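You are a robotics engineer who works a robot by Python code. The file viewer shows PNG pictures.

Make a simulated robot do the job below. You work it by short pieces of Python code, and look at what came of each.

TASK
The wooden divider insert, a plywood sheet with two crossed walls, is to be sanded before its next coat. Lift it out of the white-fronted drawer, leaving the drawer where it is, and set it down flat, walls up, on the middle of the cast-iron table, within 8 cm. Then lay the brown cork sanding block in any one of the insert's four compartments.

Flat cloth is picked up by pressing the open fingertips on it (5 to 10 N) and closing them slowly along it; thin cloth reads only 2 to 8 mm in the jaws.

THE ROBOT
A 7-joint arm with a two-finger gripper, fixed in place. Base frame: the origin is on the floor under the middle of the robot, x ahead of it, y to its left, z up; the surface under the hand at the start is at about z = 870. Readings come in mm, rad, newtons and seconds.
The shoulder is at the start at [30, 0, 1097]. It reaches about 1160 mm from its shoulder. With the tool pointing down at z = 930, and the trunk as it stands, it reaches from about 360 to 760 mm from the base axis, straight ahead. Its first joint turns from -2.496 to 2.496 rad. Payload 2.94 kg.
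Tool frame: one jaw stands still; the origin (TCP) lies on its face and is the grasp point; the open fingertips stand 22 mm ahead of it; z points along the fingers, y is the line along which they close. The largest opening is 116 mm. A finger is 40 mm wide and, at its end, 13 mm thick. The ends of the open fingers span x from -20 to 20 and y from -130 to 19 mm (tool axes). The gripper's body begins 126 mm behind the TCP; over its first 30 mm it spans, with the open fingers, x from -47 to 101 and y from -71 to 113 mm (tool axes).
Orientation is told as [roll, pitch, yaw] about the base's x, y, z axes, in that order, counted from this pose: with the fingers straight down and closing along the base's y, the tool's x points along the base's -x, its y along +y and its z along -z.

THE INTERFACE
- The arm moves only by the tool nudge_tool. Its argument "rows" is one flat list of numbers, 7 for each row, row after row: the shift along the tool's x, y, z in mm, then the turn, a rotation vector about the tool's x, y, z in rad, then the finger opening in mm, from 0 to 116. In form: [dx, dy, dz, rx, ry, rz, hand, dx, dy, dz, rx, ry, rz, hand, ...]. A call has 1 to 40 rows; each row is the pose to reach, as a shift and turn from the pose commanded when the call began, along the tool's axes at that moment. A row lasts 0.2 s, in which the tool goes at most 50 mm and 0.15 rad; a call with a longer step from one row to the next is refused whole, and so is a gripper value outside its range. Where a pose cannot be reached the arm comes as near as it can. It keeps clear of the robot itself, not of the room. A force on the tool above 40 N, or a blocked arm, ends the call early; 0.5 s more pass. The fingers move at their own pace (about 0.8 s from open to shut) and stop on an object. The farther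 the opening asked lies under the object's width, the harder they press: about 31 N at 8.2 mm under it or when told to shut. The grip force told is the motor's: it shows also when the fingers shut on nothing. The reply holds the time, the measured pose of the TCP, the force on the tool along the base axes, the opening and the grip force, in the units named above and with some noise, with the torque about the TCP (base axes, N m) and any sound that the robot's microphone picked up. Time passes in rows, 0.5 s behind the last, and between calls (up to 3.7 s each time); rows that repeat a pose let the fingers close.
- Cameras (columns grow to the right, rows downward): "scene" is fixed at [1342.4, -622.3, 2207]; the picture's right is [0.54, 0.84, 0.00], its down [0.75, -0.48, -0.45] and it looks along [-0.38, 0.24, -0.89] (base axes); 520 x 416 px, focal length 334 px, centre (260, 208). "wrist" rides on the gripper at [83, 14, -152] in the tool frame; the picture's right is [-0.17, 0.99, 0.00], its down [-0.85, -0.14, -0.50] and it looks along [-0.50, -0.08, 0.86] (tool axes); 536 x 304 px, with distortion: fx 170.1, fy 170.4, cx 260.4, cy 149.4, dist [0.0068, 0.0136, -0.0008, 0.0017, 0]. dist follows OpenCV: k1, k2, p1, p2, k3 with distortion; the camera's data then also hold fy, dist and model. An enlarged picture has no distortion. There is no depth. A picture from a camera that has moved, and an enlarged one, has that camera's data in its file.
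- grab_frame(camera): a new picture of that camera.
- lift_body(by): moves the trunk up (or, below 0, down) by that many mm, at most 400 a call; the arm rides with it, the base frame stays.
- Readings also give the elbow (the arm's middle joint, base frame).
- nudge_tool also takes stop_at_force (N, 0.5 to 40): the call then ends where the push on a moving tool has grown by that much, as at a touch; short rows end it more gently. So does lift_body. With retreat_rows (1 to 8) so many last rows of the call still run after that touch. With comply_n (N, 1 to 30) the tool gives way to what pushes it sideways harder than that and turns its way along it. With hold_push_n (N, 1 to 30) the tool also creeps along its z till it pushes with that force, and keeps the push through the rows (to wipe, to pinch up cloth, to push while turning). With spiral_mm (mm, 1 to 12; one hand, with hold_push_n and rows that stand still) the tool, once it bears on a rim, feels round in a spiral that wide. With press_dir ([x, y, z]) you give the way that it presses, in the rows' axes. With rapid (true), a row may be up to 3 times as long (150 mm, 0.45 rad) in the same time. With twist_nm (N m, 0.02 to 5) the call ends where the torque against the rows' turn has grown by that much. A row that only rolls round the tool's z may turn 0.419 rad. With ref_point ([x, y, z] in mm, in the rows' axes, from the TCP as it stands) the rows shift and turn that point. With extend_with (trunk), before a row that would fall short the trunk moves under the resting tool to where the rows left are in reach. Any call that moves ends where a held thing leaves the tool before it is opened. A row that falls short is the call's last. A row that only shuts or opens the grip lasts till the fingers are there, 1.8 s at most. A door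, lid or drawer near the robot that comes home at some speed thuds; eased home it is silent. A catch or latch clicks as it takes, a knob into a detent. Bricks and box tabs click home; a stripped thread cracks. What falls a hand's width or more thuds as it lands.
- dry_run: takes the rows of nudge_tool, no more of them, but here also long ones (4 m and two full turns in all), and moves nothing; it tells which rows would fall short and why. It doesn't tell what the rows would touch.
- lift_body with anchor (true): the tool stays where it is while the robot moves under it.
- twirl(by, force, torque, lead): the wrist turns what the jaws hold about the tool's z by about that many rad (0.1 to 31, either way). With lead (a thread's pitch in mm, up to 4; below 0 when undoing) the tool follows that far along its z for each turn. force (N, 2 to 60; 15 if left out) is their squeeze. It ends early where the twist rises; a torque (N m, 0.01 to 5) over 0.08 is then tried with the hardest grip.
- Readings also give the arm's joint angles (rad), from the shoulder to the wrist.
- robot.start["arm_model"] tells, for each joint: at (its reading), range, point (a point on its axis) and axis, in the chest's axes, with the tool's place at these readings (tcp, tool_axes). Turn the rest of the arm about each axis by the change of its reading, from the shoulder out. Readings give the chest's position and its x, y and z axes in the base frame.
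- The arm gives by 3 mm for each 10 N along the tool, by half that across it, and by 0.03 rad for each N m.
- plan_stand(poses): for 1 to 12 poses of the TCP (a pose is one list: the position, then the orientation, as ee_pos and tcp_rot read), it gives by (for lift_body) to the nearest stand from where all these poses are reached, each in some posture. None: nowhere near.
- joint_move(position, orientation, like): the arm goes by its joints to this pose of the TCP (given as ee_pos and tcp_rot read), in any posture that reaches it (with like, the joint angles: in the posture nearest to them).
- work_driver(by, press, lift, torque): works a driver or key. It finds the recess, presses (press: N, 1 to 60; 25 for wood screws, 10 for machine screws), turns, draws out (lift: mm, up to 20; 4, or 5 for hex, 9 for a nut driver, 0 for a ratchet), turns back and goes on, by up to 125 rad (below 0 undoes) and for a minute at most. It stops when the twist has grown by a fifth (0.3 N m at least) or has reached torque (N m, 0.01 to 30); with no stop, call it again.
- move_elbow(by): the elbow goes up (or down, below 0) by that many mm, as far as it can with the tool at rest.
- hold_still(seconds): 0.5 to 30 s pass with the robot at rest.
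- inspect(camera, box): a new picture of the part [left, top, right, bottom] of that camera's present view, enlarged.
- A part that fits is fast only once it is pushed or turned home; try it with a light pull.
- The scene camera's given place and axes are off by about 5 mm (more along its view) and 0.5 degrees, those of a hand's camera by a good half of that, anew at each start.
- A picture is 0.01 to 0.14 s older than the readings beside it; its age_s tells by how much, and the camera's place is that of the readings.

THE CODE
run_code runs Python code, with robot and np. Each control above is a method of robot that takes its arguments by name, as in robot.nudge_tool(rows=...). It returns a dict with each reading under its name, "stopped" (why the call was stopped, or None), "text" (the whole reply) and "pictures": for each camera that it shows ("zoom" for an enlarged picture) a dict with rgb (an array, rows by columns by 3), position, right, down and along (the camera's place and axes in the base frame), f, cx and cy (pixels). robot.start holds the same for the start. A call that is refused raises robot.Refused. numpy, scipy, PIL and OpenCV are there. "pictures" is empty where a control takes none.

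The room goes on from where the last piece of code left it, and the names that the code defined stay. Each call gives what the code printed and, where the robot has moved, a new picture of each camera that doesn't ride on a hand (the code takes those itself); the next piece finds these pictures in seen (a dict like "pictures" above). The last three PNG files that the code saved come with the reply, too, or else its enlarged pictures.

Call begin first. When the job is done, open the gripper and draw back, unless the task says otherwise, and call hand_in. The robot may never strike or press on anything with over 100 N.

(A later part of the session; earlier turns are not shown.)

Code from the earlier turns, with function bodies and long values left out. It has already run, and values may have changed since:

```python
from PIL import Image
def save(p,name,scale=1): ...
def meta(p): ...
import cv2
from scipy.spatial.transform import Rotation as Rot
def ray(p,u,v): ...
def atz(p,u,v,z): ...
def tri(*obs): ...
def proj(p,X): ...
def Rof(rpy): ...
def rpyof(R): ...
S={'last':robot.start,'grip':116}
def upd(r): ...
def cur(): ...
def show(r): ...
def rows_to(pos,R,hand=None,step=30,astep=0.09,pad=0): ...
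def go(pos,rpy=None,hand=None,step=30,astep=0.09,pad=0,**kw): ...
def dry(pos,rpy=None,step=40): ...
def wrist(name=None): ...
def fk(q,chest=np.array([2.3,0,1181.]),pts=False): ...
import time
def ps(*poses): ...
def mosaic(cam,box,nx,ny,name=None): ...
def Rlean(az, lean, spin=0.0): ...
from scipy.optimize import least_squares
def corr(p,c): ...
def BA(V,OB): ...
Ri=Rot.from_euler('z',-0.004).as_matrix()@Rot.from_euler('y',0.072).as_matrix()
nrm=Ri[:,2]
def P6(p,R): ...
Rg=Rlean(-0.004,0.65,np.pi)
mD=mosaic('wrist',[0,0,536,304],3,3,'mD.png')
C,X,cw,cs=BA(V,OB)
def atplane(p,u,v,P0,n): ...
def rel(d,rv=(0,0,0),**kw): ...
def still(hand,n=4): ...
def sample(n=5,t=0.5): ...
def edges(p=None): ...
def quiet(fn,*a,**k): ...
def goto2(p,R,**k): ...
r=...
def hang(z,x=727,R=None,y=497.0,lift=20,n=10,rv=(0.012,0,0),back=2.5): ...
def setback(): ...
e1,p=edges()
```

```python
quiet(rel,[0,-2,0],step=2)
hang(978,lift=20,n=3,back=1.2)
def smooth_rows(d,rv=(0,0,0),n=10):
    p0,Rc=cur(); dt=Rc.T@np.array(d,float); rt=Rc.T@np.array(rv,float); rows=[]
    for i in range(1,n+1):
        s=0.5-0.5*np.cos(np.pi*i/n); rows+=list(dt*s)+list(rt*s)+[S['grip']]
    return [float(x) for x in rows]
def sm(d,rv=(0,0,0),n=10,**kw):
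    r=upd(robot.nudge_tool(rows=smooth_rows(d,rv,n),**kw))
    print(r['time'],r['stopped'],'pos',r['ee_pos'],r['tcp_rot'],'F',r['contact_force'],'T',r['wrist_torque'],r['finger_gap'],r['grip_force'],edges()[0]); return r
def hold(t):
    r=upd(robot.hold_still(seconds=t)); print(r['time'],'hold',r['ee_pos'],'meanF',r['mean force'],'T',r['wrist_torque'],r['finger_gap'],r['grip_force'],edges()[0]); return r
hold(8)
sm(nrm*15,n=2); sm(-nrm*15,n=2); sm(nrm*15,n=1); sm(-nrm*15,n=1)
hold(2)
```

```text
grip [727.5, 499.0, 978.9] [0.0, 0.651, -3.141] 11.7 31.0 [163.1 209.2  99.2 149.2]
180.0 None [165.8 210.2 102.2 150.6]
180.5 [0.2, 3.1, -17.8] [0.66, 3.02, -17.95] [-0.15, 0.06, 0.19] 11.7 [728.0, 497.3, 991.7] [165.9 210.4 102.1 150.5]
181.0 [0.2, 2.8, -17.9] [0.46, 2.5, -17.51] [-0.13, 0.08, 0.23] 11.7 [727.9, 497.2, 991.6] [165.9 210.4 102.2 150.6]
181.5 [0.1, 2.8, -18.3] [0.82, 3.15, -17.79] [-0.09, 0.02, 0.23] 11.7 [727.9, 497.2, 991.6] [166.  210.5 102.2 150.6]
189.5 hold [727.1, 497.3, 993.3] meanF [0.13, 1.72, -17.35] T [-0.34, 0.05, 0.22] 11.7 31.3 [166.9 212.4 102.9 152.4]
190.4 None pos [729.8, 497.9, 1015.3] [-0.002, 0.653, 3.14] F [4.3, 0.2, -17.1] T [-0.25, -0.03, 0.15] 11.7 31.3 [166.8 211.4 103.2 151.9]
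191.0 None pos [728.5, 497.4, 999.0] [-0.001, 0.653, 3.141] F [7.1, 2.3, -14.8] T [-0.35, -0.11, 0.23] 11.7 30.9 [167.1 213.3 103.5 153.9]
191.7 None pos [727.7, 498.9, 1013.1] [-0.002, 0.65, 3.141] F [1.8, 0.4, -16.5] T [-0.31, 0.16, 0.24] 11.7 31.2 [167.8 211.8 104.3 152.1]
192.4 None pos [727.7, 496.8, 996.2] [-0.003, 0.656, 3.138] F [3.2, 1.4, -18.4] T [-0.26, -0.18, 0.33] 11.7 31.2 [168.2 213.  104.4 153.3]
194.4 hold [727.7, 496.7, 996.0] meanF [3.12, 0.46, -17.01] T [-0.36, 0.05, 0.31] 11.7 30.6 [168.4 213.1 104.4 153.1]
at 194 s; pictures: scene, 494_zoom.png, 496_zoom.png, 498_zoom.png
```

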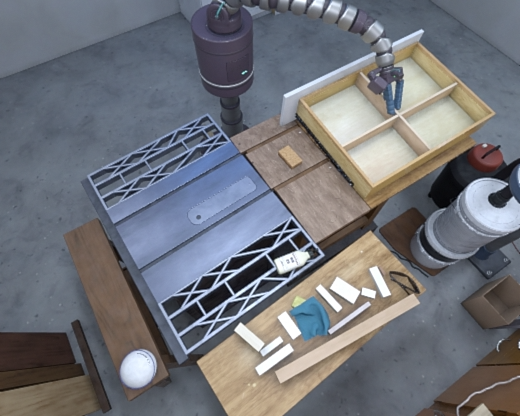

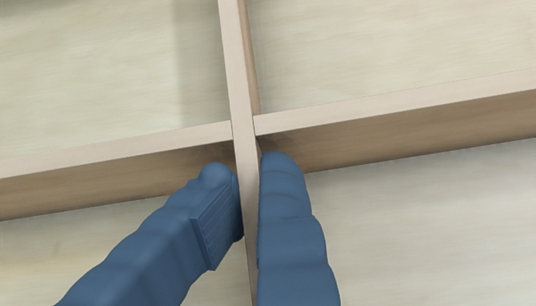

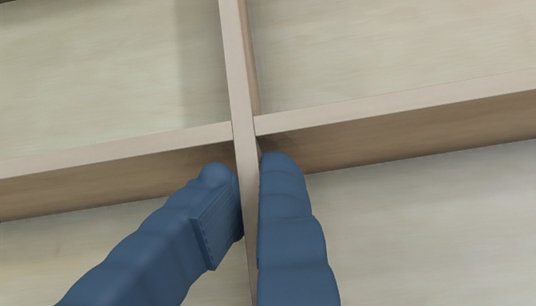

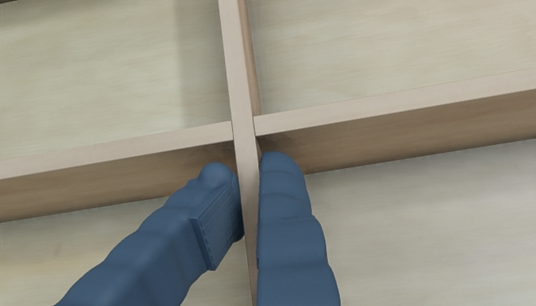

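```python
r=S['last']
for i in range(30):
    r=quiet(rel,-nrm*2.5,step=2.5,pad=2); print(r['ee_pos'],r['mean force'])
    if r['mean force'][2]>-3: break
quiet(still,24,3)
quiet(rel,[0,-2,0],step=2)
hang(974,x=726,lift=25,n=3,back=1.2)
sm(nrm*25,n=3); sm(-nrm*25,n=3); sm(nrm*25,n=1); sm(-nrm*25,n=1)
r=hold(3)
for i in range(30):
    r=quiet(rel,-nrm*2.5,step=2.5,pad=2); print(r['ee_pos'],r['mean force'])
    if r['mean force'][2]>-3: break
r=still(24,3)
e,p=edges(); save(p,'e1.png',2)
```

```text
[727.0, 498.4, 996.7] [1.45, 0.4, -17.15]
[726.3, 495.7, 993.9] [0.04, 1.5, -15.39]
[725.9, 497.0, 990.9] [-0.81, 1.84, -14.67]
[725.8, 497.0, 991.0] [-0.17, 0.79, -5.9]
[725.8, 497.0, 991.0] [2.76, 2.64, 1.23]
grip [725.6, 497.4, 974.4] [-0.001, 0.651, -3.142] 11.5 30.3 [158.6 206.9  94.2 146.8]
207.0 None [159.3 205.4  94.9 144.9]
207.5 [0.8, 0.0, -16.6] [2.35, -0.09, -17.9] [-0.35, 0.14, 0.17] 11.5 [726.7, 498.4, 998.8] [159.3 205.6  94.9 145.1]
208.0 [1.4, -1.6, -17.0] [2.24, -0.4, -17.75] [-0.23, 0.08, 0.3] 11.5 [726.7, 498.5, 998.9] [159.4 205.6  94.9 145.1]
208.5 [3.8, 0.6, -18.2] [1.65, 0.15, -17.7] [-0.3, -0.12, 0.25] 11.5 [726.6, 498.4, 999.0] [159.4 205.6  95.  145.1]
209.6 None pos [727.3, 498.3, 1024.6] [-0.008, 0.649, 3.131] F [1.3, -2.5, -15.2] T [-0.06, 0.13, 0.64] 11.7 31.0 [160.  205.5  95.  144.8]
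210.6 None pos [726.7, 497.9, 998.2] [0.002, 0.655, -3.14] F [4.9, 0.4, -17.5] T [-0.16, -0.09, 0.22] 11.7 30.9 [159.9 208.7  95.6 148.8]
211.3 None pos [728.6, 496.9, 1023.4] [-0.001, 0.648, 3.141] F [0.3, 1.6, -17.3] T [-0.27, 0.15, 0.02] 11.7 30.4 [161.  207.2  96.7 147.1]
212.0 None pos [726.1, 497.0, 996.9] [-0.003, 0.648, 3.139] F [0.3, 4.1, -18.3] T [-0.06, 0.25, -0.14] 11.2 31.2 [162.5 209.   99.1 149.8]
215.0 hold [726.3, 496.8, 997.3] meanF [0.01, 3.12, -17.35] T [-0.29, 0.1, 0.11] 11.7 30.9 [163.1 210.   99.  150.1]
[726.2, 496.3, 995.0] [-0.48, -0.03, -17.3]
[726.9, 497.7, 994.3] [0.8, 0.04, -17.18]
[725.5, 498.9, 992.0] [0.87, 0.41, -17.04]
[726.2, 498.6, 989.8] [0.92, 0.13, -16.2]
[725.4, 497.6, 987.5] [0.29, -0.51, -15.44]
[725.8, 497.5, 986.5] [1.24, -1.44, -10.42]
[725.7, 497.5, 986.6] [0.18, -3.5, -3.71]
[725.6, 497.6, 986.6] [2.29, -3.87, 2.34]
stop None pos [722.8 498.4 986. ] rot [0.0, 0.651, 3.138] F [-0.7 -0.6  0.2] T [-0.03, -0.03, -0.01] gap 23.4 gf 0.1
   q [-0.653, 0.552, -0.098, 0.054, -0.635, 0.302, -1.988] elbow [386.8, 349.8, 1318.4] trunk [-379.0, 111.0]
at 225 s; pictures: scene, e1.png
```

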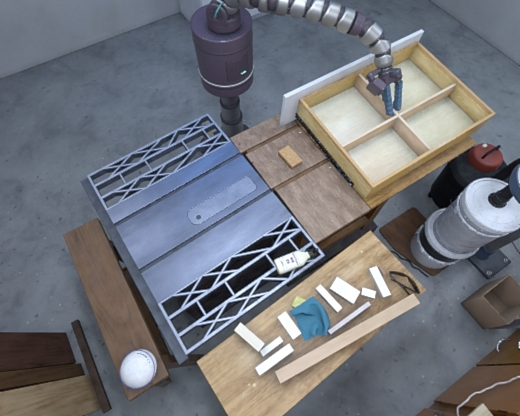

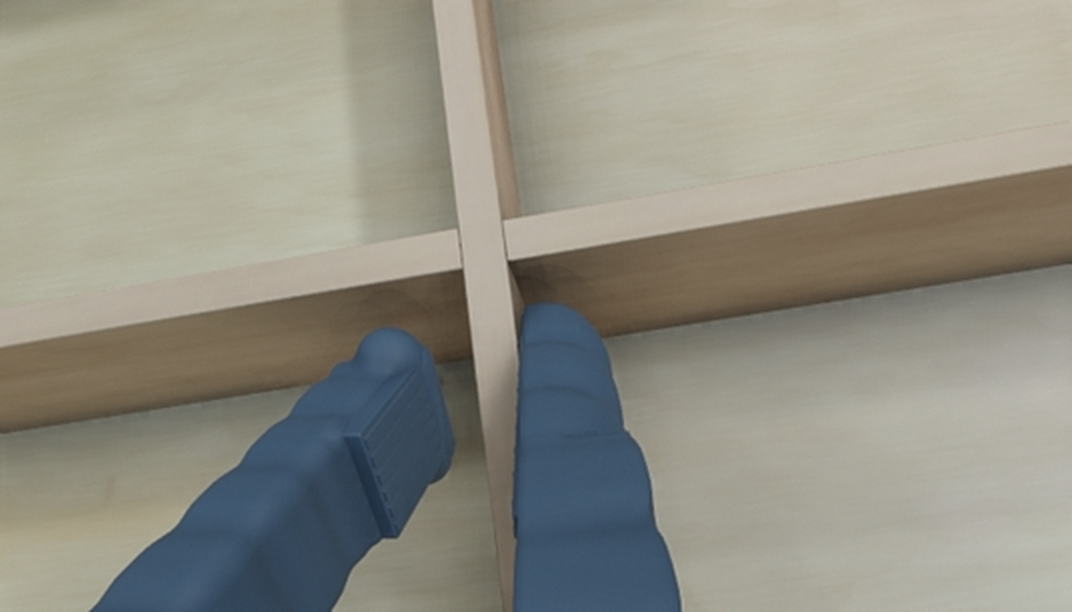

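```python
from scipy.ndimage import map_coordinates
def toolcam(p):
    # corrected camera in the tool frame (fixed mount)
    q=dict(f=p['f'],cx=p['cx'],cy=p['cy'],rgb=p['rgb']); q.update(CAMT); return q
pp,RR=mD['ee']; cD=corr(mD,cw)
CAMT=dict(position=RR.T@(cD['position']-pp),right=RR.T@cD['right'],down=RR.T@cD['down'],along=RR.T@cD['along'])
print({k:np.round(v,3).tolist() for k,v in CAMT.items()})
TH=12.0;HW=80.0
def model_pts(TH=TH,HW=HW):
    # insert frame: origin at top centre of crossing; (point, tangent)
    L=[];h=TH/2
    for s in list(np.arange(10,160,5)):
        L+=[((s,h,0),(1,0,0)),((s,-h,0),(1,0,0))]
    for s in (-10,-14,-18,-22): L+=[((s,h,0),(1,0,0))]
    for s in list(np.arange(10,230,5))+list(-np.arange(10,150,5)):
        L+=[((h,s,0),(0,1,0)),((-h,s,0),(0,1,0))]
    for s in list(np.arange(75,260,5))+list(-np.arange(45,220,5)): L+=[((-h,s,-HW),(0,1,0))]
    return np.array([a for a,b in L],float),np.array([b for a,b in L],float)
MP,MT=model_pts()
def projN(p,X):
    X=X-p['position'];z=X@p['along'];return np.c_[p['cx']+p['f']*(X@p['right'])/z,p['cy']+p['f']*(X@p['down'])/z]
def fitpose(pics,T0,rad=(8,4,2.5),dbg=None):
    t,R=T0; cams=[toolcam(p) for p in pics]
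    ims=[cv2.GaussianBlur(np.asarray(p['rgb']).astype(np.float32),(0,0),0.8) for p in pics]
    for rr in rad:
        obs=[]
        for c,im in zip(cams,ims):
            sc=max(1,c['f']/400)
            U=projN(c,MP@R.T+t);U2=projN(c,(MP+MT)@R.T+t);T=U2-U;T/=np.linalg.norm(T,axis=1)[:,None];N=np.c_[-T[:,1],T[:,0]]
            m=rr*sc+5; ok=(U[:,0]>m)&(U[:,0]<im.shape[1]-m)&(U[:,1]>m)&(U[:,1]<im.shape[0]-m)
            ss=np.arange(-rr*sc,rr*sc+.01,0.25);idx=np.where(ok)[0];keep=[];Q=[]
            for i in idx:
                P=U[i]+ss[:,None,None]*N[i]+np.arange(-3,4)[None,:,None]*T[i]
                v=np.stack([map_coordinates(im[:,:,ch],[P[...,1],P[...,0]],order=1).mean(1) for ch in range(3)],1)
                if (v[:,2]-v[:,0]).max()>8: continue
                g=np.linalg.norm(np.gradient(v,axis=0),axis=1);k=g.argmax()
                if g[k]<0.7 or k<2 or k>len(ss)-3: continue
                w=np.clip(g-0.5*g[k],0,None)*(abs(ss-ss[k])<2); keep.append(i);Q.append(U[i]+N[i]*(w@ss)/w.sum())
            obs.append((c,np.array(keep),np.array(Q),N[keep]))
        def res(x):
            R2=R@Rot.from_rotvec(x[3:]/200).as_matrix();t2=t+x[:3]
            return np.concatenate([((projN(c,MP[k]@R2.T+t2)-Q)*N).sum(1) for c,k,Q,N in obs])
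        s=least_squares(res,np.zeros(6),loss='soft_l1',f_scale=0.3)
        R=R@Rot.from_rotvec(s.x[3:]/200).as_matrix();t=t+s.x[:3]
    if dbg:
        ims2=[]
        for (c,k,Q,N) in obs:
            im=cv2.resize(np.asarray(c['rgb']).astype(np.uint8),None,fx=2,fy=2)
            for q in projN(c,MP[k]@R.T+t): cv2.circle(im,(int(q[0]*2+.5),int(q[1]*2+.5)),1,(255,0,0),-1)
            ims2.append(im)
        Image.fromarray(np.vstack(ims2)).save(dbg)
    return (t,R),float(np.median(abs(s.fun))),len(s.fun)
def prior():
    p,R=cur(); return R.T@(X['cross']-p),R.T@Ri
def track(T0=None,dbg=None,verbose=True):
    pics=[robot.inspect(camera='wrist',box=b)['pictures']['zoom'] for b in ([60,0,460,226],[195,55,315,123])]
    T,e,n=fitpose(pics,T0 or S['T'],dbg=dbg); S['T']=T
    t,R=T; p,Rt=cur(); tcp_in=-R.T@t; att=Rot.from_matrix(Rt@R).as_euler('xyz')
    relr=Rot.from_matrix(R.T@(Rg.T@Ri)).as_rotvec()
    s=f"tcp in insert {np.round(tcp_in,1)} att {np.round(att,3).tolist()} cross {np.round(p+Rt@t,1)} res {e:.2f}/{n}"
    if verbose: print(s)
    return s
t0=time.time();track(prior(),dbg='trk.png');track();track();print(time.time()-t0)
```

```text
{'position': [83.709, 14.594, -153.543], 'right': [-0.165, 0.986, -0.009], 'down': [-0.853, -0.147, -0.5], 'along': [-0.495, -0.075, 0.866]}
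tcp in insert [-46.9  -7.2  -3.7] att [0.006, 0.079, 0.0] cross [769.9 505.6 986. ] res 0.18/308
tcp in insert [-46.9  -7.2  -3.7] att [0.007, 0.079, 0.001] cross [769.9 505.6 986. ] res 0.17/308
tcp in insert [-46.9  -7.2  -3.7] att [0.006, 0.078, 0.001] cross [769.9 505.6 986.1] res 0.20/305
4.536760568618774
at 225 s; pictures: trk.png
```

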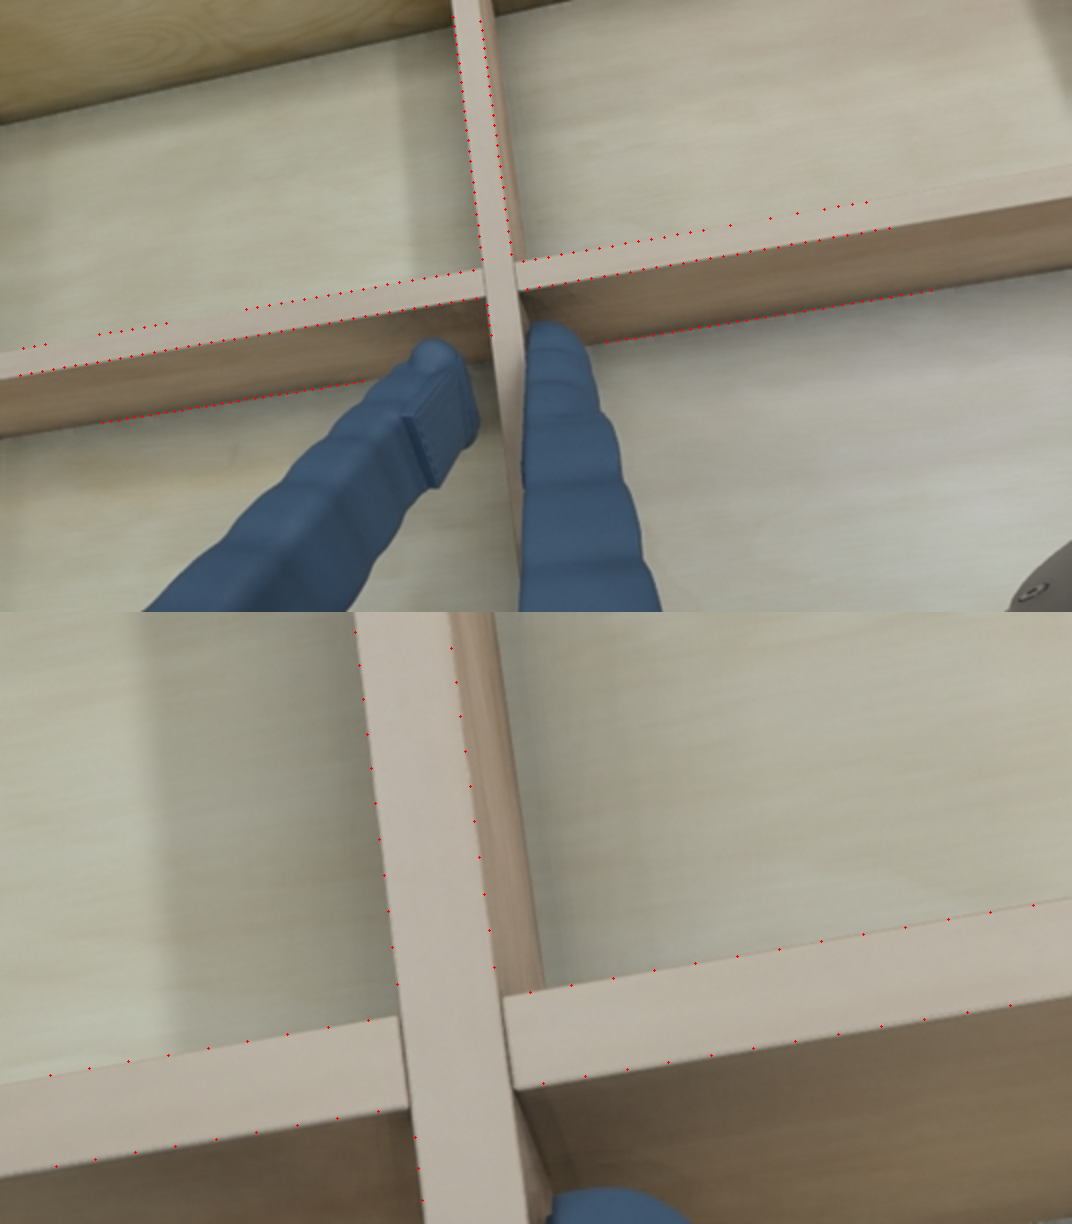

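```python
def sm(d,rv=(0,0,0),n=10,**kw):
    r=upd(robot.nudge_tool(rows=smooth_rows(d,rv,n),**kw))
    print(r['time'],r['stopped'],'pos',r['ee_pos'],r['tcp_rot'],'F',r['contact_force'],'T',r['wrist_torque'],r['finger_gap'],r['grip_force']); print('     ',track(verbose=False)); return r
def hold(t):
    r=upd(robot.hold_still(seconds=t)); print(r['time'],'hold',r['ee_pos'],'meanF',r['mean force'],'T',r['wrist_torque'],r['finger_gap'],r['grip_force']); print('     ',track(verbose=False)); return r
def setback():
    r=upd(robot.hold_still(seconds=0.5))
    for i in range(40):
        if r['mean force'][2]>-3: break
        r=quiet(rel,-nrm*2.5,step=2.5,pad=2)
    print('rest at',r['ee_pos'],r['mean force']); track()
    quiet(still,24,3)
def grip_at(x,z,y=497.0,R=None):
    if R is None: R=Rg
    quiet(rel,[0,-2,0],step=2)
    goto2(np.array([x,y,z]),R,step=4,pad=1)
    r=quiet(still,0,2); print('grip',r['ee_pos'],r['tcp_rot'],r['finger_gap'],r['grip_force']); track(prior())
grip_at(727,974)
sm(nrm*25+[-1.2,0,0],rv=(0.01,0,0),n=10)
hold(2);hold(4)
sm(nrm*20,n=8)
hold(2);hold(4)
sm(-nrm*25,n=8)
setback()
track(dbg='trk.png')
```

```text
grip [727.6, 498.4, 973.7] [0.0, 0.649, -3.14] 11.8 30.7
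tcp in insert [-41.4  -7.3 -17. ] att [0.007, 0.08, 0.005] cross [770.2 505.7 987.4] res 0.19/299
229.7 stopped in row 8: the force on the tool passed its limit at 49 N (the readings are from after the stop); the commanded pose is now the measured one pos [726.0, 497.1, 982.6] [0.004, 0.642, -3.14] F [3.0, 3.3, -5.0] T [-0.13, -0.23, -0.32] 11.8 30.8
      tcp in insert [-44.2  -7.1  -7.9] att [0.006, 0.079, 0.002] cross [770.7 504.3 987. ] res 0.17/308
231.7 hold [725.9, 497.1, 982.7] meanF [2.42, 3.49, -4.07] T [0.39, -0.06, 0.18] 11.8 30.6
      tcp in insert [-44.3  -7.1  -7.7] att [0.006, 0.078, 0.001] cross [770.7 504.3 987. ] res 0.17/310
235.7 hold [725.8, 497.1, 983.0] meanF [2.01, 3.38, -3.68] T [-0.13, -0.13, -0.37] 11.8 30.5
      tcp in insert [-44.4  -7.1  -7.6] att [0.007, 0.077, 0.001] cross [770.7 504.2 987.2] res 0.17/305
237.6 None pos [728.2, 495.3, 997.4] [0.006, 0.637, -3.138] F [1.6, 4.8, -18.3] T [0.13, 0.06, -0.07] 11.8 30.8
      tcp in insert [-45.1  -7.1  -3.1] att [0.007, 0.095, 0.003] cross [773.4 502.5 996.3] res 0.19/314
239.6 hold [727.1, 497.1, 997.8] meanF [1.09, 5.52, -17.19] T [0.07, 0.06, 0.03] 11.8 30.6
      tcp in insert [-45.4  -7.   -1.4] att [0.003, 0.096, 0.001] cross [772.4 504.1 994.8] res 0.19/322
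243.6 hold [726.9, 497.0, 997.8] meanF [0.66, 5.62, -16.7] T [0.0, 0.09, 0.01] 11.8 31.2
      tcp in insert [-45.9  -7.    1.9] att [0.006, 0.095, 0.003] cross [772.4 504.1 991.6] res 0.18/325
245.2 None pos [726.0, 497.7, 992.8] [0.001, 0.646, -3.142] F [-3.3, -1.0, 22.4] T [0.03, 0.2, -0.01] 11.8 30.9
      tcp in insert [-46.   -7.    2.3] att [0.009, 0.078, 0.003] cross [771.7 504.8 987. ] res 0.16/324
rest at [726.0, 497.7, 992.7] [-2.84, -2.25, 21.55]
tcp in insert [-46.   -7.    2.2] att [0.009, 0.079, 0.004] cross [771.6 504.8 986.9] res 0.17/318
tcp in insert [-46.4  -7.1   0.8] att [0.009, 0.078, 0.005] cross [773.5 504.2 984.9] res 0.17/314
at 247 s; hardest force stop 49 N; pictures: scene, trk.png
```

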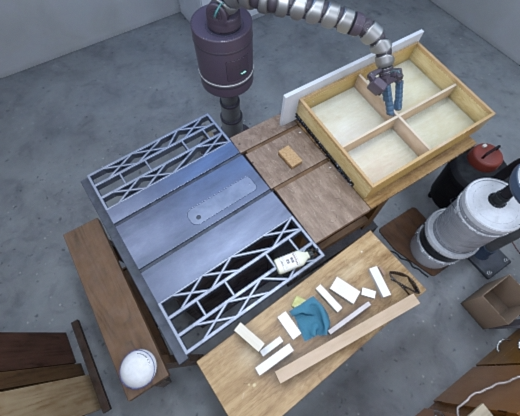

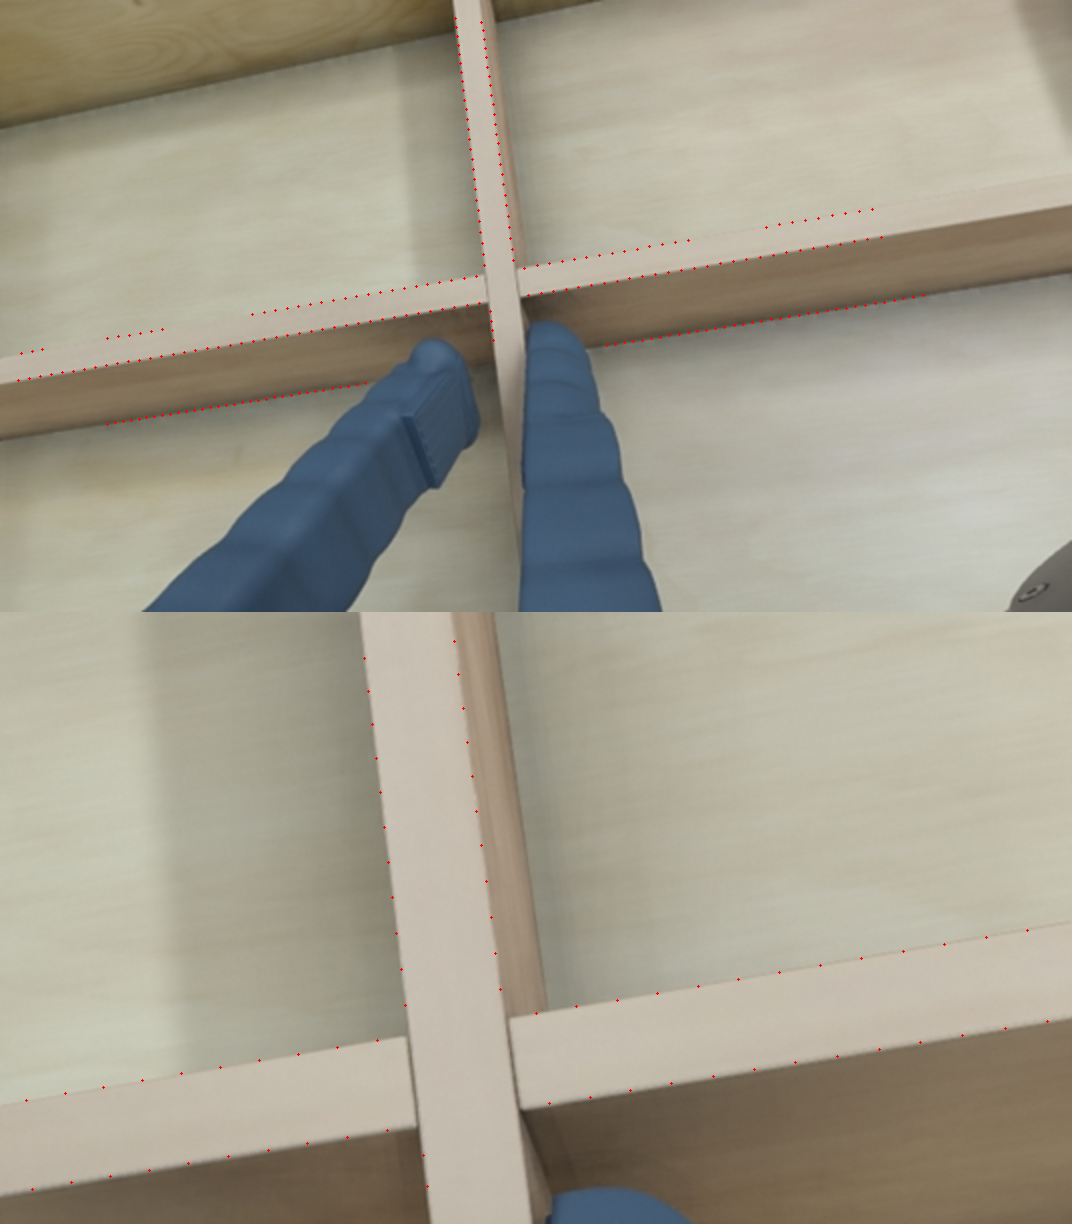

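```python
def Rroll(phi,base=None): return (Rg if base is None else base)@Rot.from_rotvec([phi,0,0]).as_matrix()
quiet(rel,[0,-4,0],step=2)
Rr=Rroll(0.08)
goto2(np.array([725,493.5,966]),Rr,step=4,astep=0.02,pad=1)
r=rel([0,6,0],step=0.75,stop_at_force=2)
r=still(0,2); o=sample(8); track(prior(),dbg='trk.png')
print('torque in tool axes',np.round(cur()[1].T@o[:,3:6].mean(0),2).tolist())
r=still(24,3)
```

```text
stop stopped in row 7: the force on the tool changed by as much as was asked; the commanded pose now lies on the row's line, as far along as the tool got pos [723.  495.1 964. ] rot [-0.074, 0.65, -3.142] F [-0.6 -1.4  0.5] T [0.02, -0.02, 0.03] gap 23.3 gf 0.1
   q [-0.614, 0.539, -0.103, 0.099, -0.656, 0.236, -1.932] elbow [395.3, 335.1, 1319.0] trunk [-379.0, 111.0]
stop None pos [722.8 495.4 964.1] rot [-0.064, 0.651, 3.142] F [-2.5  0.1  0.5] T [-0.5, -0.32, -0.22] gap 12.4 gf 30.9
   q [-0.618, 0.543, -0.105, 0.093, -0.66, 0.244, -1.93] elbow [396.8, 336.5, 1316.4] trunk [-379.0, 111.0]
  mean [-2.95, 0.18, -0.14, -0.55, -0.3, -0.21, 12.4, 30.88] 
  std  [0.47, 0.44, 0.48, 0.01, 0.03, 0.02, 0.0, 0.27] meanF [-3.29, 0.59, 0.0] pos [722.8, 495.4, 964.3] [-0.066, 0.651, 3.142]
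tcp in insert [-46.7  -8.8 -28. ] att [0.006, 0.079, 0.005] cross [771.5 504.3 988.6] res 0.20/293
torque in tool axes [-0.56, 0.28, -0.18]
stop None pos [722.6 494.6 964.1] rot [-0.083, 0.647, 3.135] F [-0.9  0.3  0.6] T [0.01, 0.02, 0.04] gap 23.6 gf 0.1
   q [-0.613, 0.536, -0.103, 0.103, -0.654, 0.232, -1.925] elbow [396.4, 331.8, 1318.2] trunk [-379.0, 111.0]
at 259 s; pictures: scene, trk.png
```

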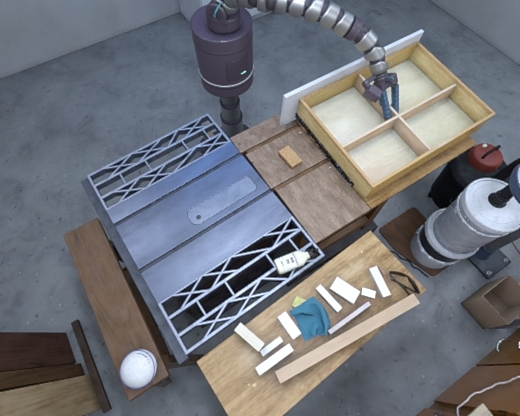

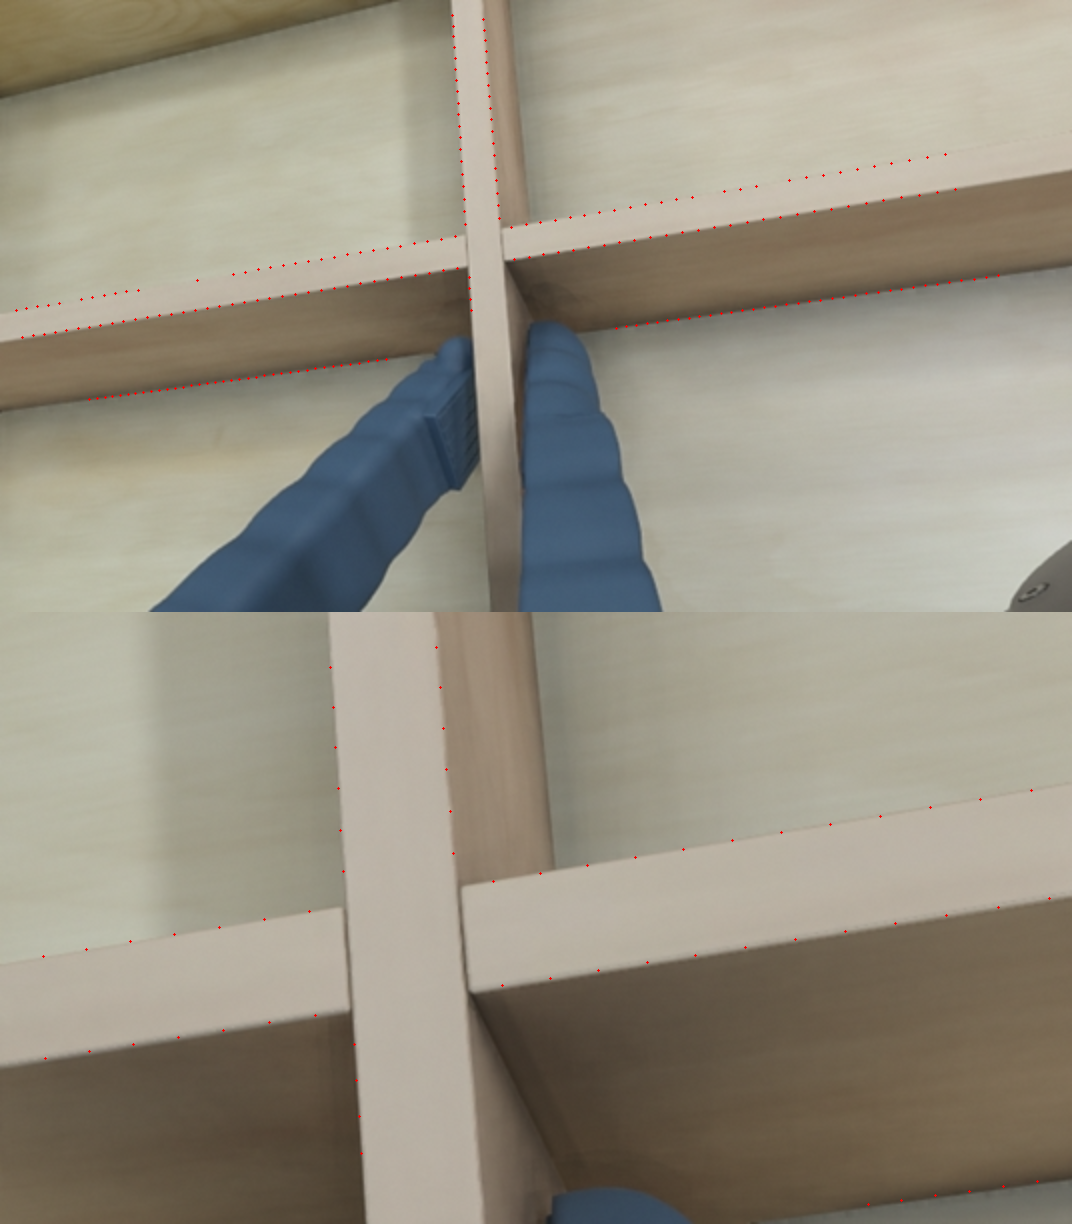

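```python
r=quiet(still,8,4); sample(2); track()
for i in range(7):
    r=quiet(rel,-nrm*2,step=1,pad=2); print(r['stopped'],r['ee_pos'],'meanF',r['mean force'],'F',r['contact_force'],'T',r['wrist_torque'],r['finger_gap'],r['grip_force']); track()
    if r['mean force'][2]>27: break
r=still(24,3)
```

```text
mean [-0.45, 1.4, 0.15, -0.28, -0.06, -0.1, 13.0, 17.15] 
  std  [0.35, 0.2, 0.05, 0.02, 0.02, 0.02, 0.0, 0.45] meanF [-0.78, 1.82, 0.74] pos [722.9, 495.2, 964.3] [-0.072, 0.645, 3.14]
tcp in insert [-46.7  -9.  -27.8] att [0.007, 0.078, 0.003] cross [771.6 504.2 988.5] res 0.20/290
None [722.9, 495.2, 964.3] meanF [-1.6, 0.37, 4.77] F [-1.6, 0.8, 4.8] T [-0.33, 0.04, -0.08] 13.0 17.4
tcp in insert [-46.7  -9.  -27.9] att [0.006, 0.079, 0.003] cross [771.6 504.2 988.4] res 0.21/290
None [722.9, 495.2, 964.2] meanF [-1.41, 0.54, 8.35] F [-1.4, 0.1, 8.8] T [-0.3, 0.02, -0.02] 13.0 17.4
tcp in insert [-46.7  -9.  -27.9] att [0.006, 0.078, 0.003] cross [771.6 504.2 988.4] res 0.21/288
None [722.9, 495.2, 964.1] meanF [-3.01, -1.79, 13.11] F [-4.0, -1.0, 12.9] T [-0.31, 0.01, -0.09] 13.0 17.4
tcp in insert [-46.6  -9.  -28.1] att [0.006, 0.079, 0.003] cross [771.6 504.2 988.5] res 0.21/289
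None [723.8, 496.5, 962.0] meanF [-2.31, 0.2, 14.02] F [-3.1, 0.2, 14.0] T [-0.29, 0.0, -0.06] 13.0 17.9
tcp in insert [-46.2  -9.1 -29.9] att [0.005, 0.078, 0.003] cross [772.2 505.6 988.3] res 0.22/285
None [723.7, 495.1, 959.3] meanF [-0.32, 0.32, 13.17] F [-0.5, -0.1, 12.3] T [-0.35, -0.04, -0.02] 13.0 18.4
tcp in insert [-45.7  -9.1 -32.9] att [0.006, 0.08, 0.003] cross [771.8 504.2 988.5] res 0.23/284
None [723.9, 494.8, 959.7] meanF [-0.37, -0.11, 14.34] F [-0.8, 0.0, 14.1] T [-0.36, -0.04, 0.01] 13.0 18.5
tcp in insert [-45.6  -9.1 -33.6] att [0.006, 0.081, 0.003] cross [772.1 503.9 989.5] res 0.22/278
None [724.4, 494.9, 955.5] meanF [0.19, 0.37, 14.03] F [-0.9, 0.3, 13.9] T [-0.34, -0.05, -0.04] 13.0 18.3
tcp in insert [-45.5  -9.1 -36.3] att [0.006, 0.081, 0.003] cross [772.7 504.  988. ] res 0.22/271
stop None pos [725.2 496.3 957.1] rot [-0.073, 0.657, -3.137] F [0.1 0.1 0. ] T [-0.04, 0.01, 0.01] gap 23.5 gf 0.1
   q [-0.613, 0.546, -0.105, 0.094, -0.681, 0.236, -1.916] elbow [395.7, 331.4, 1310.8] trunk [-379.0, 111.0]
at 269 s; pictures: scene, 619_zoom.png, 621_zoom.png, 622_zoom.png
```

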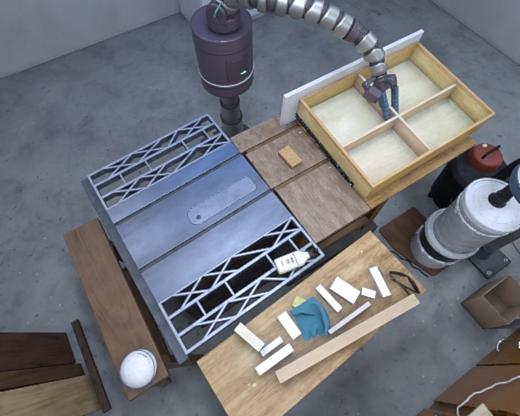

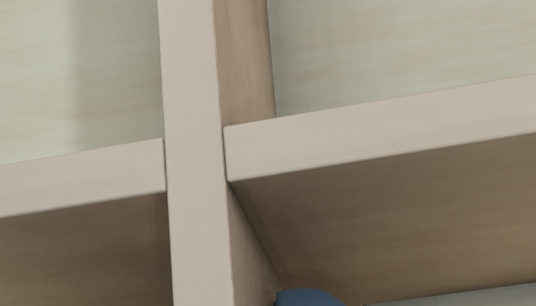

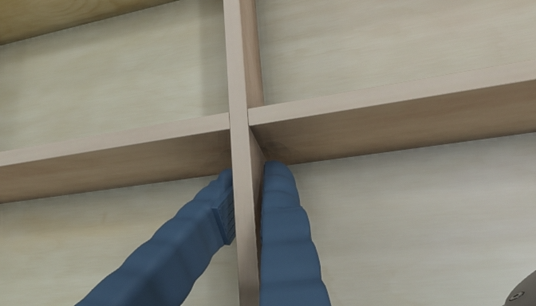

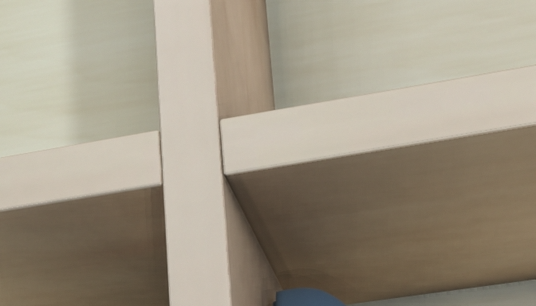

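```python
quiet(rel,[0,-3,0],step=2)
goto2(np.array([726,493.0,970]),Rr,step=4,astep=0.02,pad=1)
r=quiet(rel,[0,6,0],step=0.75,stop_at_force=2); print(r['stopped'],r['ee_pos'])
r=still(0,2); track(prior())
sm(nrm*22+[-1.2,0.5,0],n=7)
hold(0.5);hold(2);hold(4)
```

```text
stopped in row 6: the force on the tool changed by as much as was asked; the commanded pose now lies on the row's line, as far along as the tool got [725.7, 495.3, 969.9]
stop None pos [725.6 495.8 969.7] rot [-0.063, 0.643, 3.139] F [2.6 1.6 0.8] T [-0.55, 0.3, -0.16] gap 12.3 gf 31.2
   q [-0.597, 0.543, -0.117, 0.084, -0.637, 0.255, -1.958] elbow [398.7, 335.0, 1316.9] trunk [-379.0, 111.0]
tcp in insert [-44.9  -8.8 -21.8] att [0.008, 0.08, 0.003] cross [772.  504.5 987.9] res 0.19/301
276.1 None pos [727.1, 495.7, 988.2] [-0.061, 0.64, 3.134] F [0.2, 0.7, -17.3] T [-0.45, 0.23, -0.47] 11.9 30.4
      tcp in insert [-45.8  -8.2 -17.4] att [0.027, 0.088, 0.009] cross [ 774.2  503.8 1001.7] res 0.18/297
276.6 hold [727.2, 495.8, 988.2] meanF [-0.77, -0.15, -16.79] T [-0.47, 0.27, -0.48] 11.9 31.1
      tcp in insert [-45.8  -8.1 -17.3] att [0.026, 0.089, 0.008] cross [ 774.3  503.9 1001.6] res 0.19/299
278.6 hold [727.2, 495.9, 988.4] meanF [-0.89, -2.07, -17.14] T [-0.49, 0.28, -0.49] 11.9 31.3
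      tcp in insert [-45.8  -8.1 -17.3] att [0.025, 0.088, 0.008] cross [ 774.3  504.  1001.8] res 0.19/304
282.6 hold [727.2, 495.9, 988.5] meanF [-0.99, -2.61, -17.17] T [-0.49, 0.21, -0.46] 11.9 30.6
      tcp in insert [-45.8  -8.2 -17.3] att [0.025, 0.088, 0.007] cross [ 774.3  504.  1001.9] res 0.19/297
at 283 s; pictures: scene, 640_zoom.png, 642_zoom.png, 643_zoom.png
```

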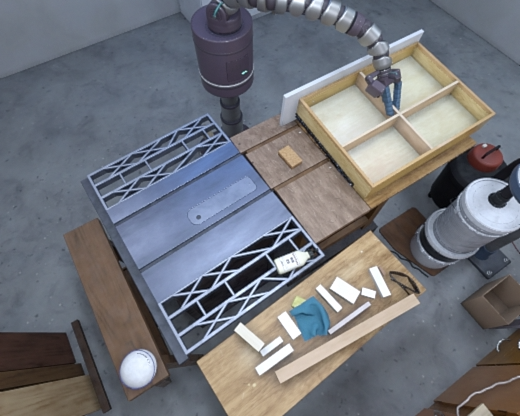

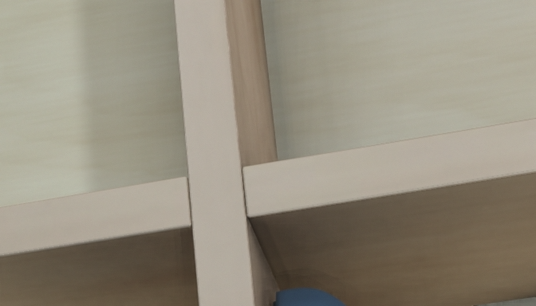

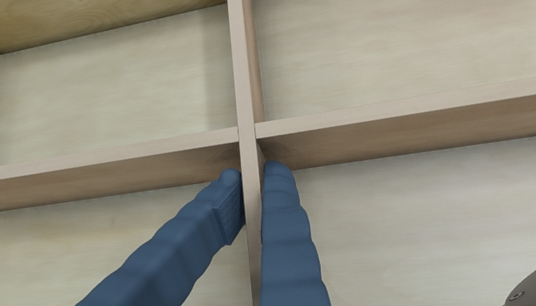

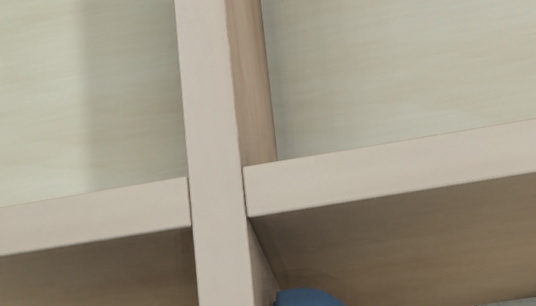

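```python
sm(nrm*25,n=8)
hold(1)
```

```text
284.8 None pos [727.3, 496.4, 1017.2] [-0.078, 0.644, 3.136] F [1.8, -0.3, -17.6] T [-0.47, 0.1, -0.43] 12.4 31.0
      tcp in insert [-45.8  -8.7 -17. ] att [0.019, 0.085, 0.005] cross [ 774.3  505.  1030.4] res 0.19/302
285.8 hold [727.3, 496.5, 1017.7] meanF [1.22, -0.42, -17.33] T [-0.46, 0.12, -0.42] 12.5 31.1
      tcp in insert [-45.8  -8.8 -16.8] att [0.019, 0.087, 0.007] cross [ 774.4  505.3 1030.6] res 0.19/296
at 286 s; pictures: scene, 647_zoom.png, 649_zoom.png, 650_zoom.png
```

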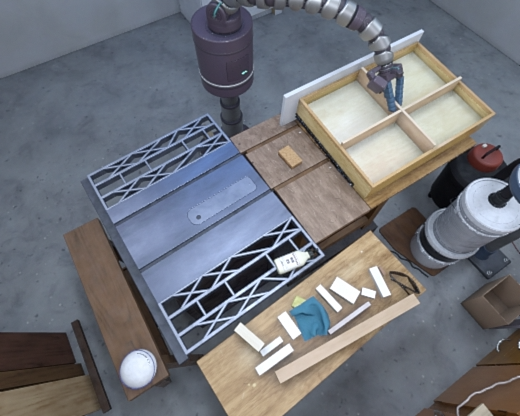

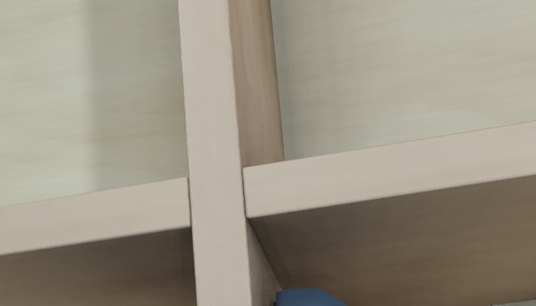

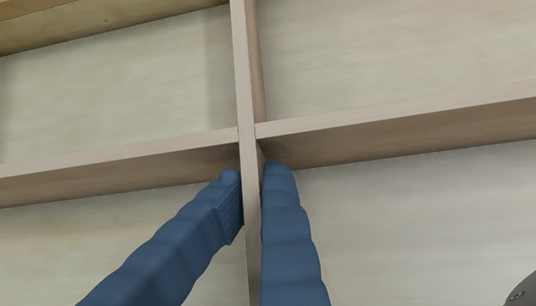

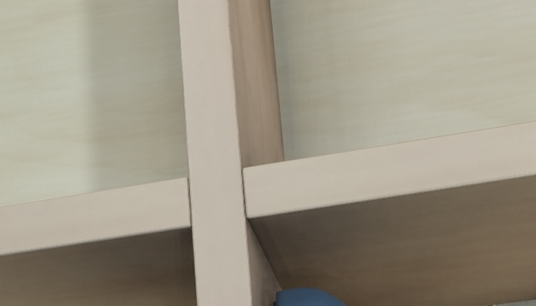

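```python
Rflat=Rof([0.0,0.649,-3.14]).T@Rot.from_euler('xyz',[0.007,0.08,0.005]).as_matrix()
def relroll():
    n=S['T'][1][:,1]; n0=Rflat[:,1]; return np.cross(n,n0)
print(np.round(relroll(),3).tolist(), np.round(Rflat[:,1],3).tolist(), np.round(S['T'][1][:,1],3).tolist())
p,R=cur()
ph=abs(relroll()[0])
Rn=R@Rot.from_rotvec([-(ph+0.005),0,0]).as_matrix()
c=np.array([0,0,14.]); dp=R@c-Rn@c
print(ph,dp)
sm(dp,rv=Rot.from_matrix(Rn@R.T).as_rotvec(),n=8)
print(np.round(relroll(),3).tolist())
hold(1);hold(2)
print(np.round(relroll(),3).tolist())
```

```text
[0.064, 0.0, -0.003] [0.002, -1.0, -0.007] [0.005, -0.998, 0.057]
0.06422558070422313 [-0.  1.  0.]
287.7 None pos [726.8, 496.8, 1016.4] [-0.011, 0.648, 3.139] F [0.9, 1.9, -17.2] T [-0.34, 0.23, -0.34] 11.6 31.2
      tcp in insert [-46.4  -7.2 -15.7] att [0.015, 0.087, 0.006] cross [ 774.3  504.  1028.1] res 0.20/298
[0.002, 0.0, -0.001]
288.7 hold [726.9, 496.7, 1016.6] meanF [0.74, 2.24, -17.5] T [-0.36, 0.24, -0.36] 11.6 31.2
      tcp in insert [-46.4  -7.2 -15.7] att [0.016, 0.089, 0.006] cross [ 774.5  503.9 1028.2] res 0.20/302
290.7 hold [727.0, 496.7, 1016.6] meanF [0.88, 2.76, -16.76] T [-0.31, 0.24, -0.33] 11.6 30.8
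      tcp in insert [-46.4  -7.2 -15.7] att [0.016, 0.089, 0.006] cross [ 774.6  503.9 1028.2] res 0.21/303
[0.003, 0.0, -0.001]
at 291 s; pictures: scene, 657_zoom.png, 659_zoom.png, 660_zoom.png
```

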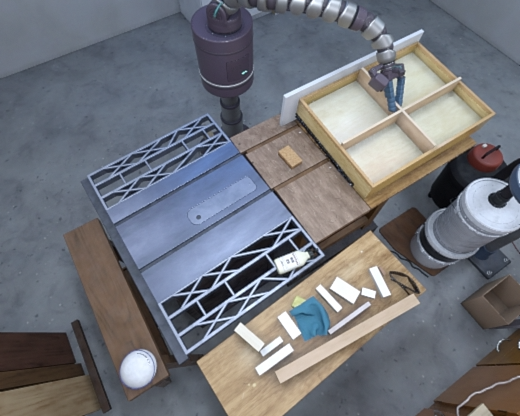

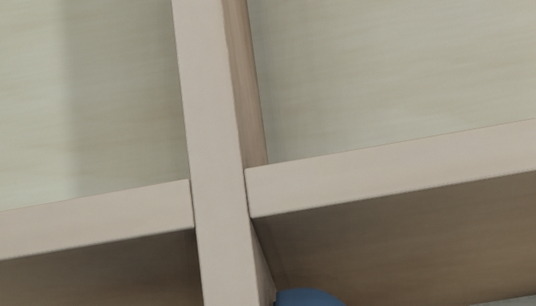

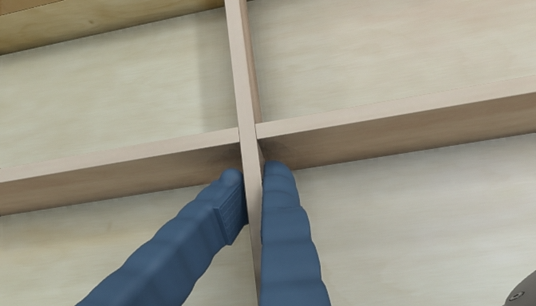

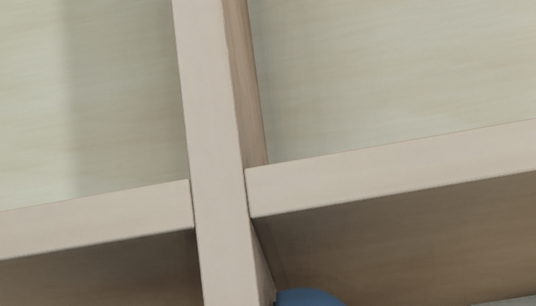

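```python
r=sm([0.3,0.8,0],rv=(0,0,-0.011),n=4)
r=hold(1)
r=hold(2)
o=sample(4); track()
```

```text
291.9 None pos [726.5, 497.0, 1016.6] [-0.009, 0.646, 3.137] F [1.8, 1.1, -19.7] T [-0.52, -0.01, -0.4] 11.6 31.4
      tcp in insert [-46.6  -7.1 -15.3] att [0.011, 0.102, 0.004] cross [ 774.4  504.2 1027.1] res 0.21/305
292.9 hold [727.6, 497.8, 1017.0] meanF [0.56, -0.58, -17.27] T [-0.33, 0.14, 0.23] 11.6 30.8
      tcp in insert [-46.8  -7.1 -14.8] att [0.016, 0.103, 0.003] cross [ 775.6  504.8 1027. ] res 0.20/297
294.9 hold [727.9, 497.5, 1016.6] meanF [1.0, -0.02, -17.74] T [-0.08, -0.07, 0.66] 11.6 30.8
      tcp in insert [-47.   -7.1 -14.1] att [0.014, 0.113, 0.005] cross [ 776.2  504.6 1025.4] res 0.20/308
  mean [1.62, 0.38, -17.75, -0.14, -0.04, 0.75, 11.6, 31.0] 
  std  [0.54, 0.33, 0.15, 0.05, 0.06, 0.02, 0.0, 0.16] meanF [1.29, 0.97, -17.67] pos [727.8, 497.8, 1017.2] [-0.017, 0.65, 3.125]
tcp in insert [-47.1  -7.2 -13.7] att [0.016, 0.111, 0.004] cross [ 776.1  504.9 1025.7] res 0.19/307
at 297 s; pictures: scene, 670_zoom.png, 675_zoom.png, 676_zoom.png
```

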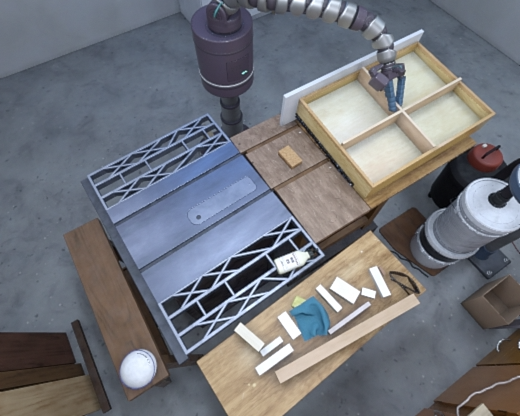

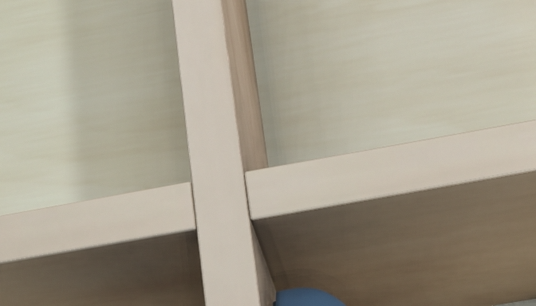

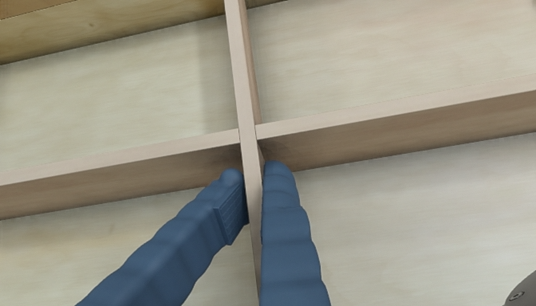

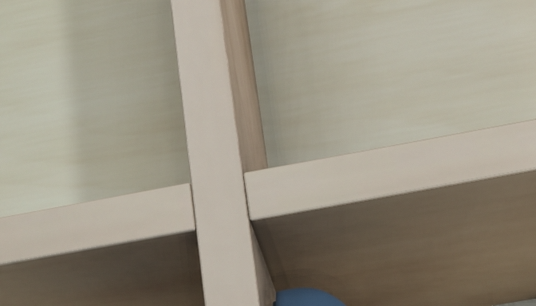

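```python
r=sm(-nrm*28+[0,0,0],rv=(0,0,0.005),n=7)
setback()
r=rel([0,-3,0],step=2)
r=rel(nrm*60,step=10,hand=30)
r=go([735,497,1100],Rg,step=15,pad=1)
sq=mosaic('scene',[255,15,505,215],2,2,'sq.png'); sqc=corr(sq,cs)
for n in ('farL','nearL','whiteL','cross'): print(n,proj(sqc,X[n]))
```

```text
298.7 None pos [724.8, 498.0, 989.3] [-0.007, 0.647, 3.129] F [-6.5, -2.8, -15.2] T [-0.3, 0.0, 0.77] 11.6 31.1
      tcp in insert [-47.1  -7.1 -12.2] att [0.011, 0.094, -0.001] cross [772.9 504.9 997.1] res 0.19/307
rest at [723.7, 498.4, 981.4] [-1.32, -2.14, 3.87]
tcp in insert [-47.5  -7.2  -9.4] att [0.007, 0.08, 0.002] cross [771.8 505.6 987. ] res 0.18/314
stop None pos [724.5 493.5 972.8] rot [-0.015, 0.648, 3.126] F [0.3 0.5 0.5] T [-0.04, 0.01, -0.01] gap 23.6 gf 0.0
   q [-0.592, 0.562, -0.134, 0.047, -0.651, 0.302, -1.963] elbow [392.3, 342.3, 1306.0] trunk [-379.0, 111.0]
stop None pos [ 728.9  495.3 1033.5] rot [-0.014, 0.646, 3.127] F [-0.3  1.9 -0.3] T [-0.01, 0.01, -0.04] gap 29.5 gf 0.1
   q [-0.571, 0.525, -0.147, 0.054, -0.585, 0.325, -2.023] elbow [392.9, 339.2, 1352.5] trunk [-379.0, 111.0]
stop None pos [ 737.3  495.3 1100.2] rot [0.002, 0.649, 3.14] F [-0.5  0.3  0.2] T [-0.04, -0.01, -0.01] gap 29.5 gf 0.0
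   q [-0.56, 0.503, -0.154, 0.033, -0.525, 0.368, -2.121] elbow [392.2, 335.8, 1394.6] trunk [-379.0, 111.0]
farL [972.4 401.6]
nearL [660.2 113. ]
whiteL [676.3  64.7]
cross [583.1 409.8]
at 311 s; pictures: scene, sq.png
```

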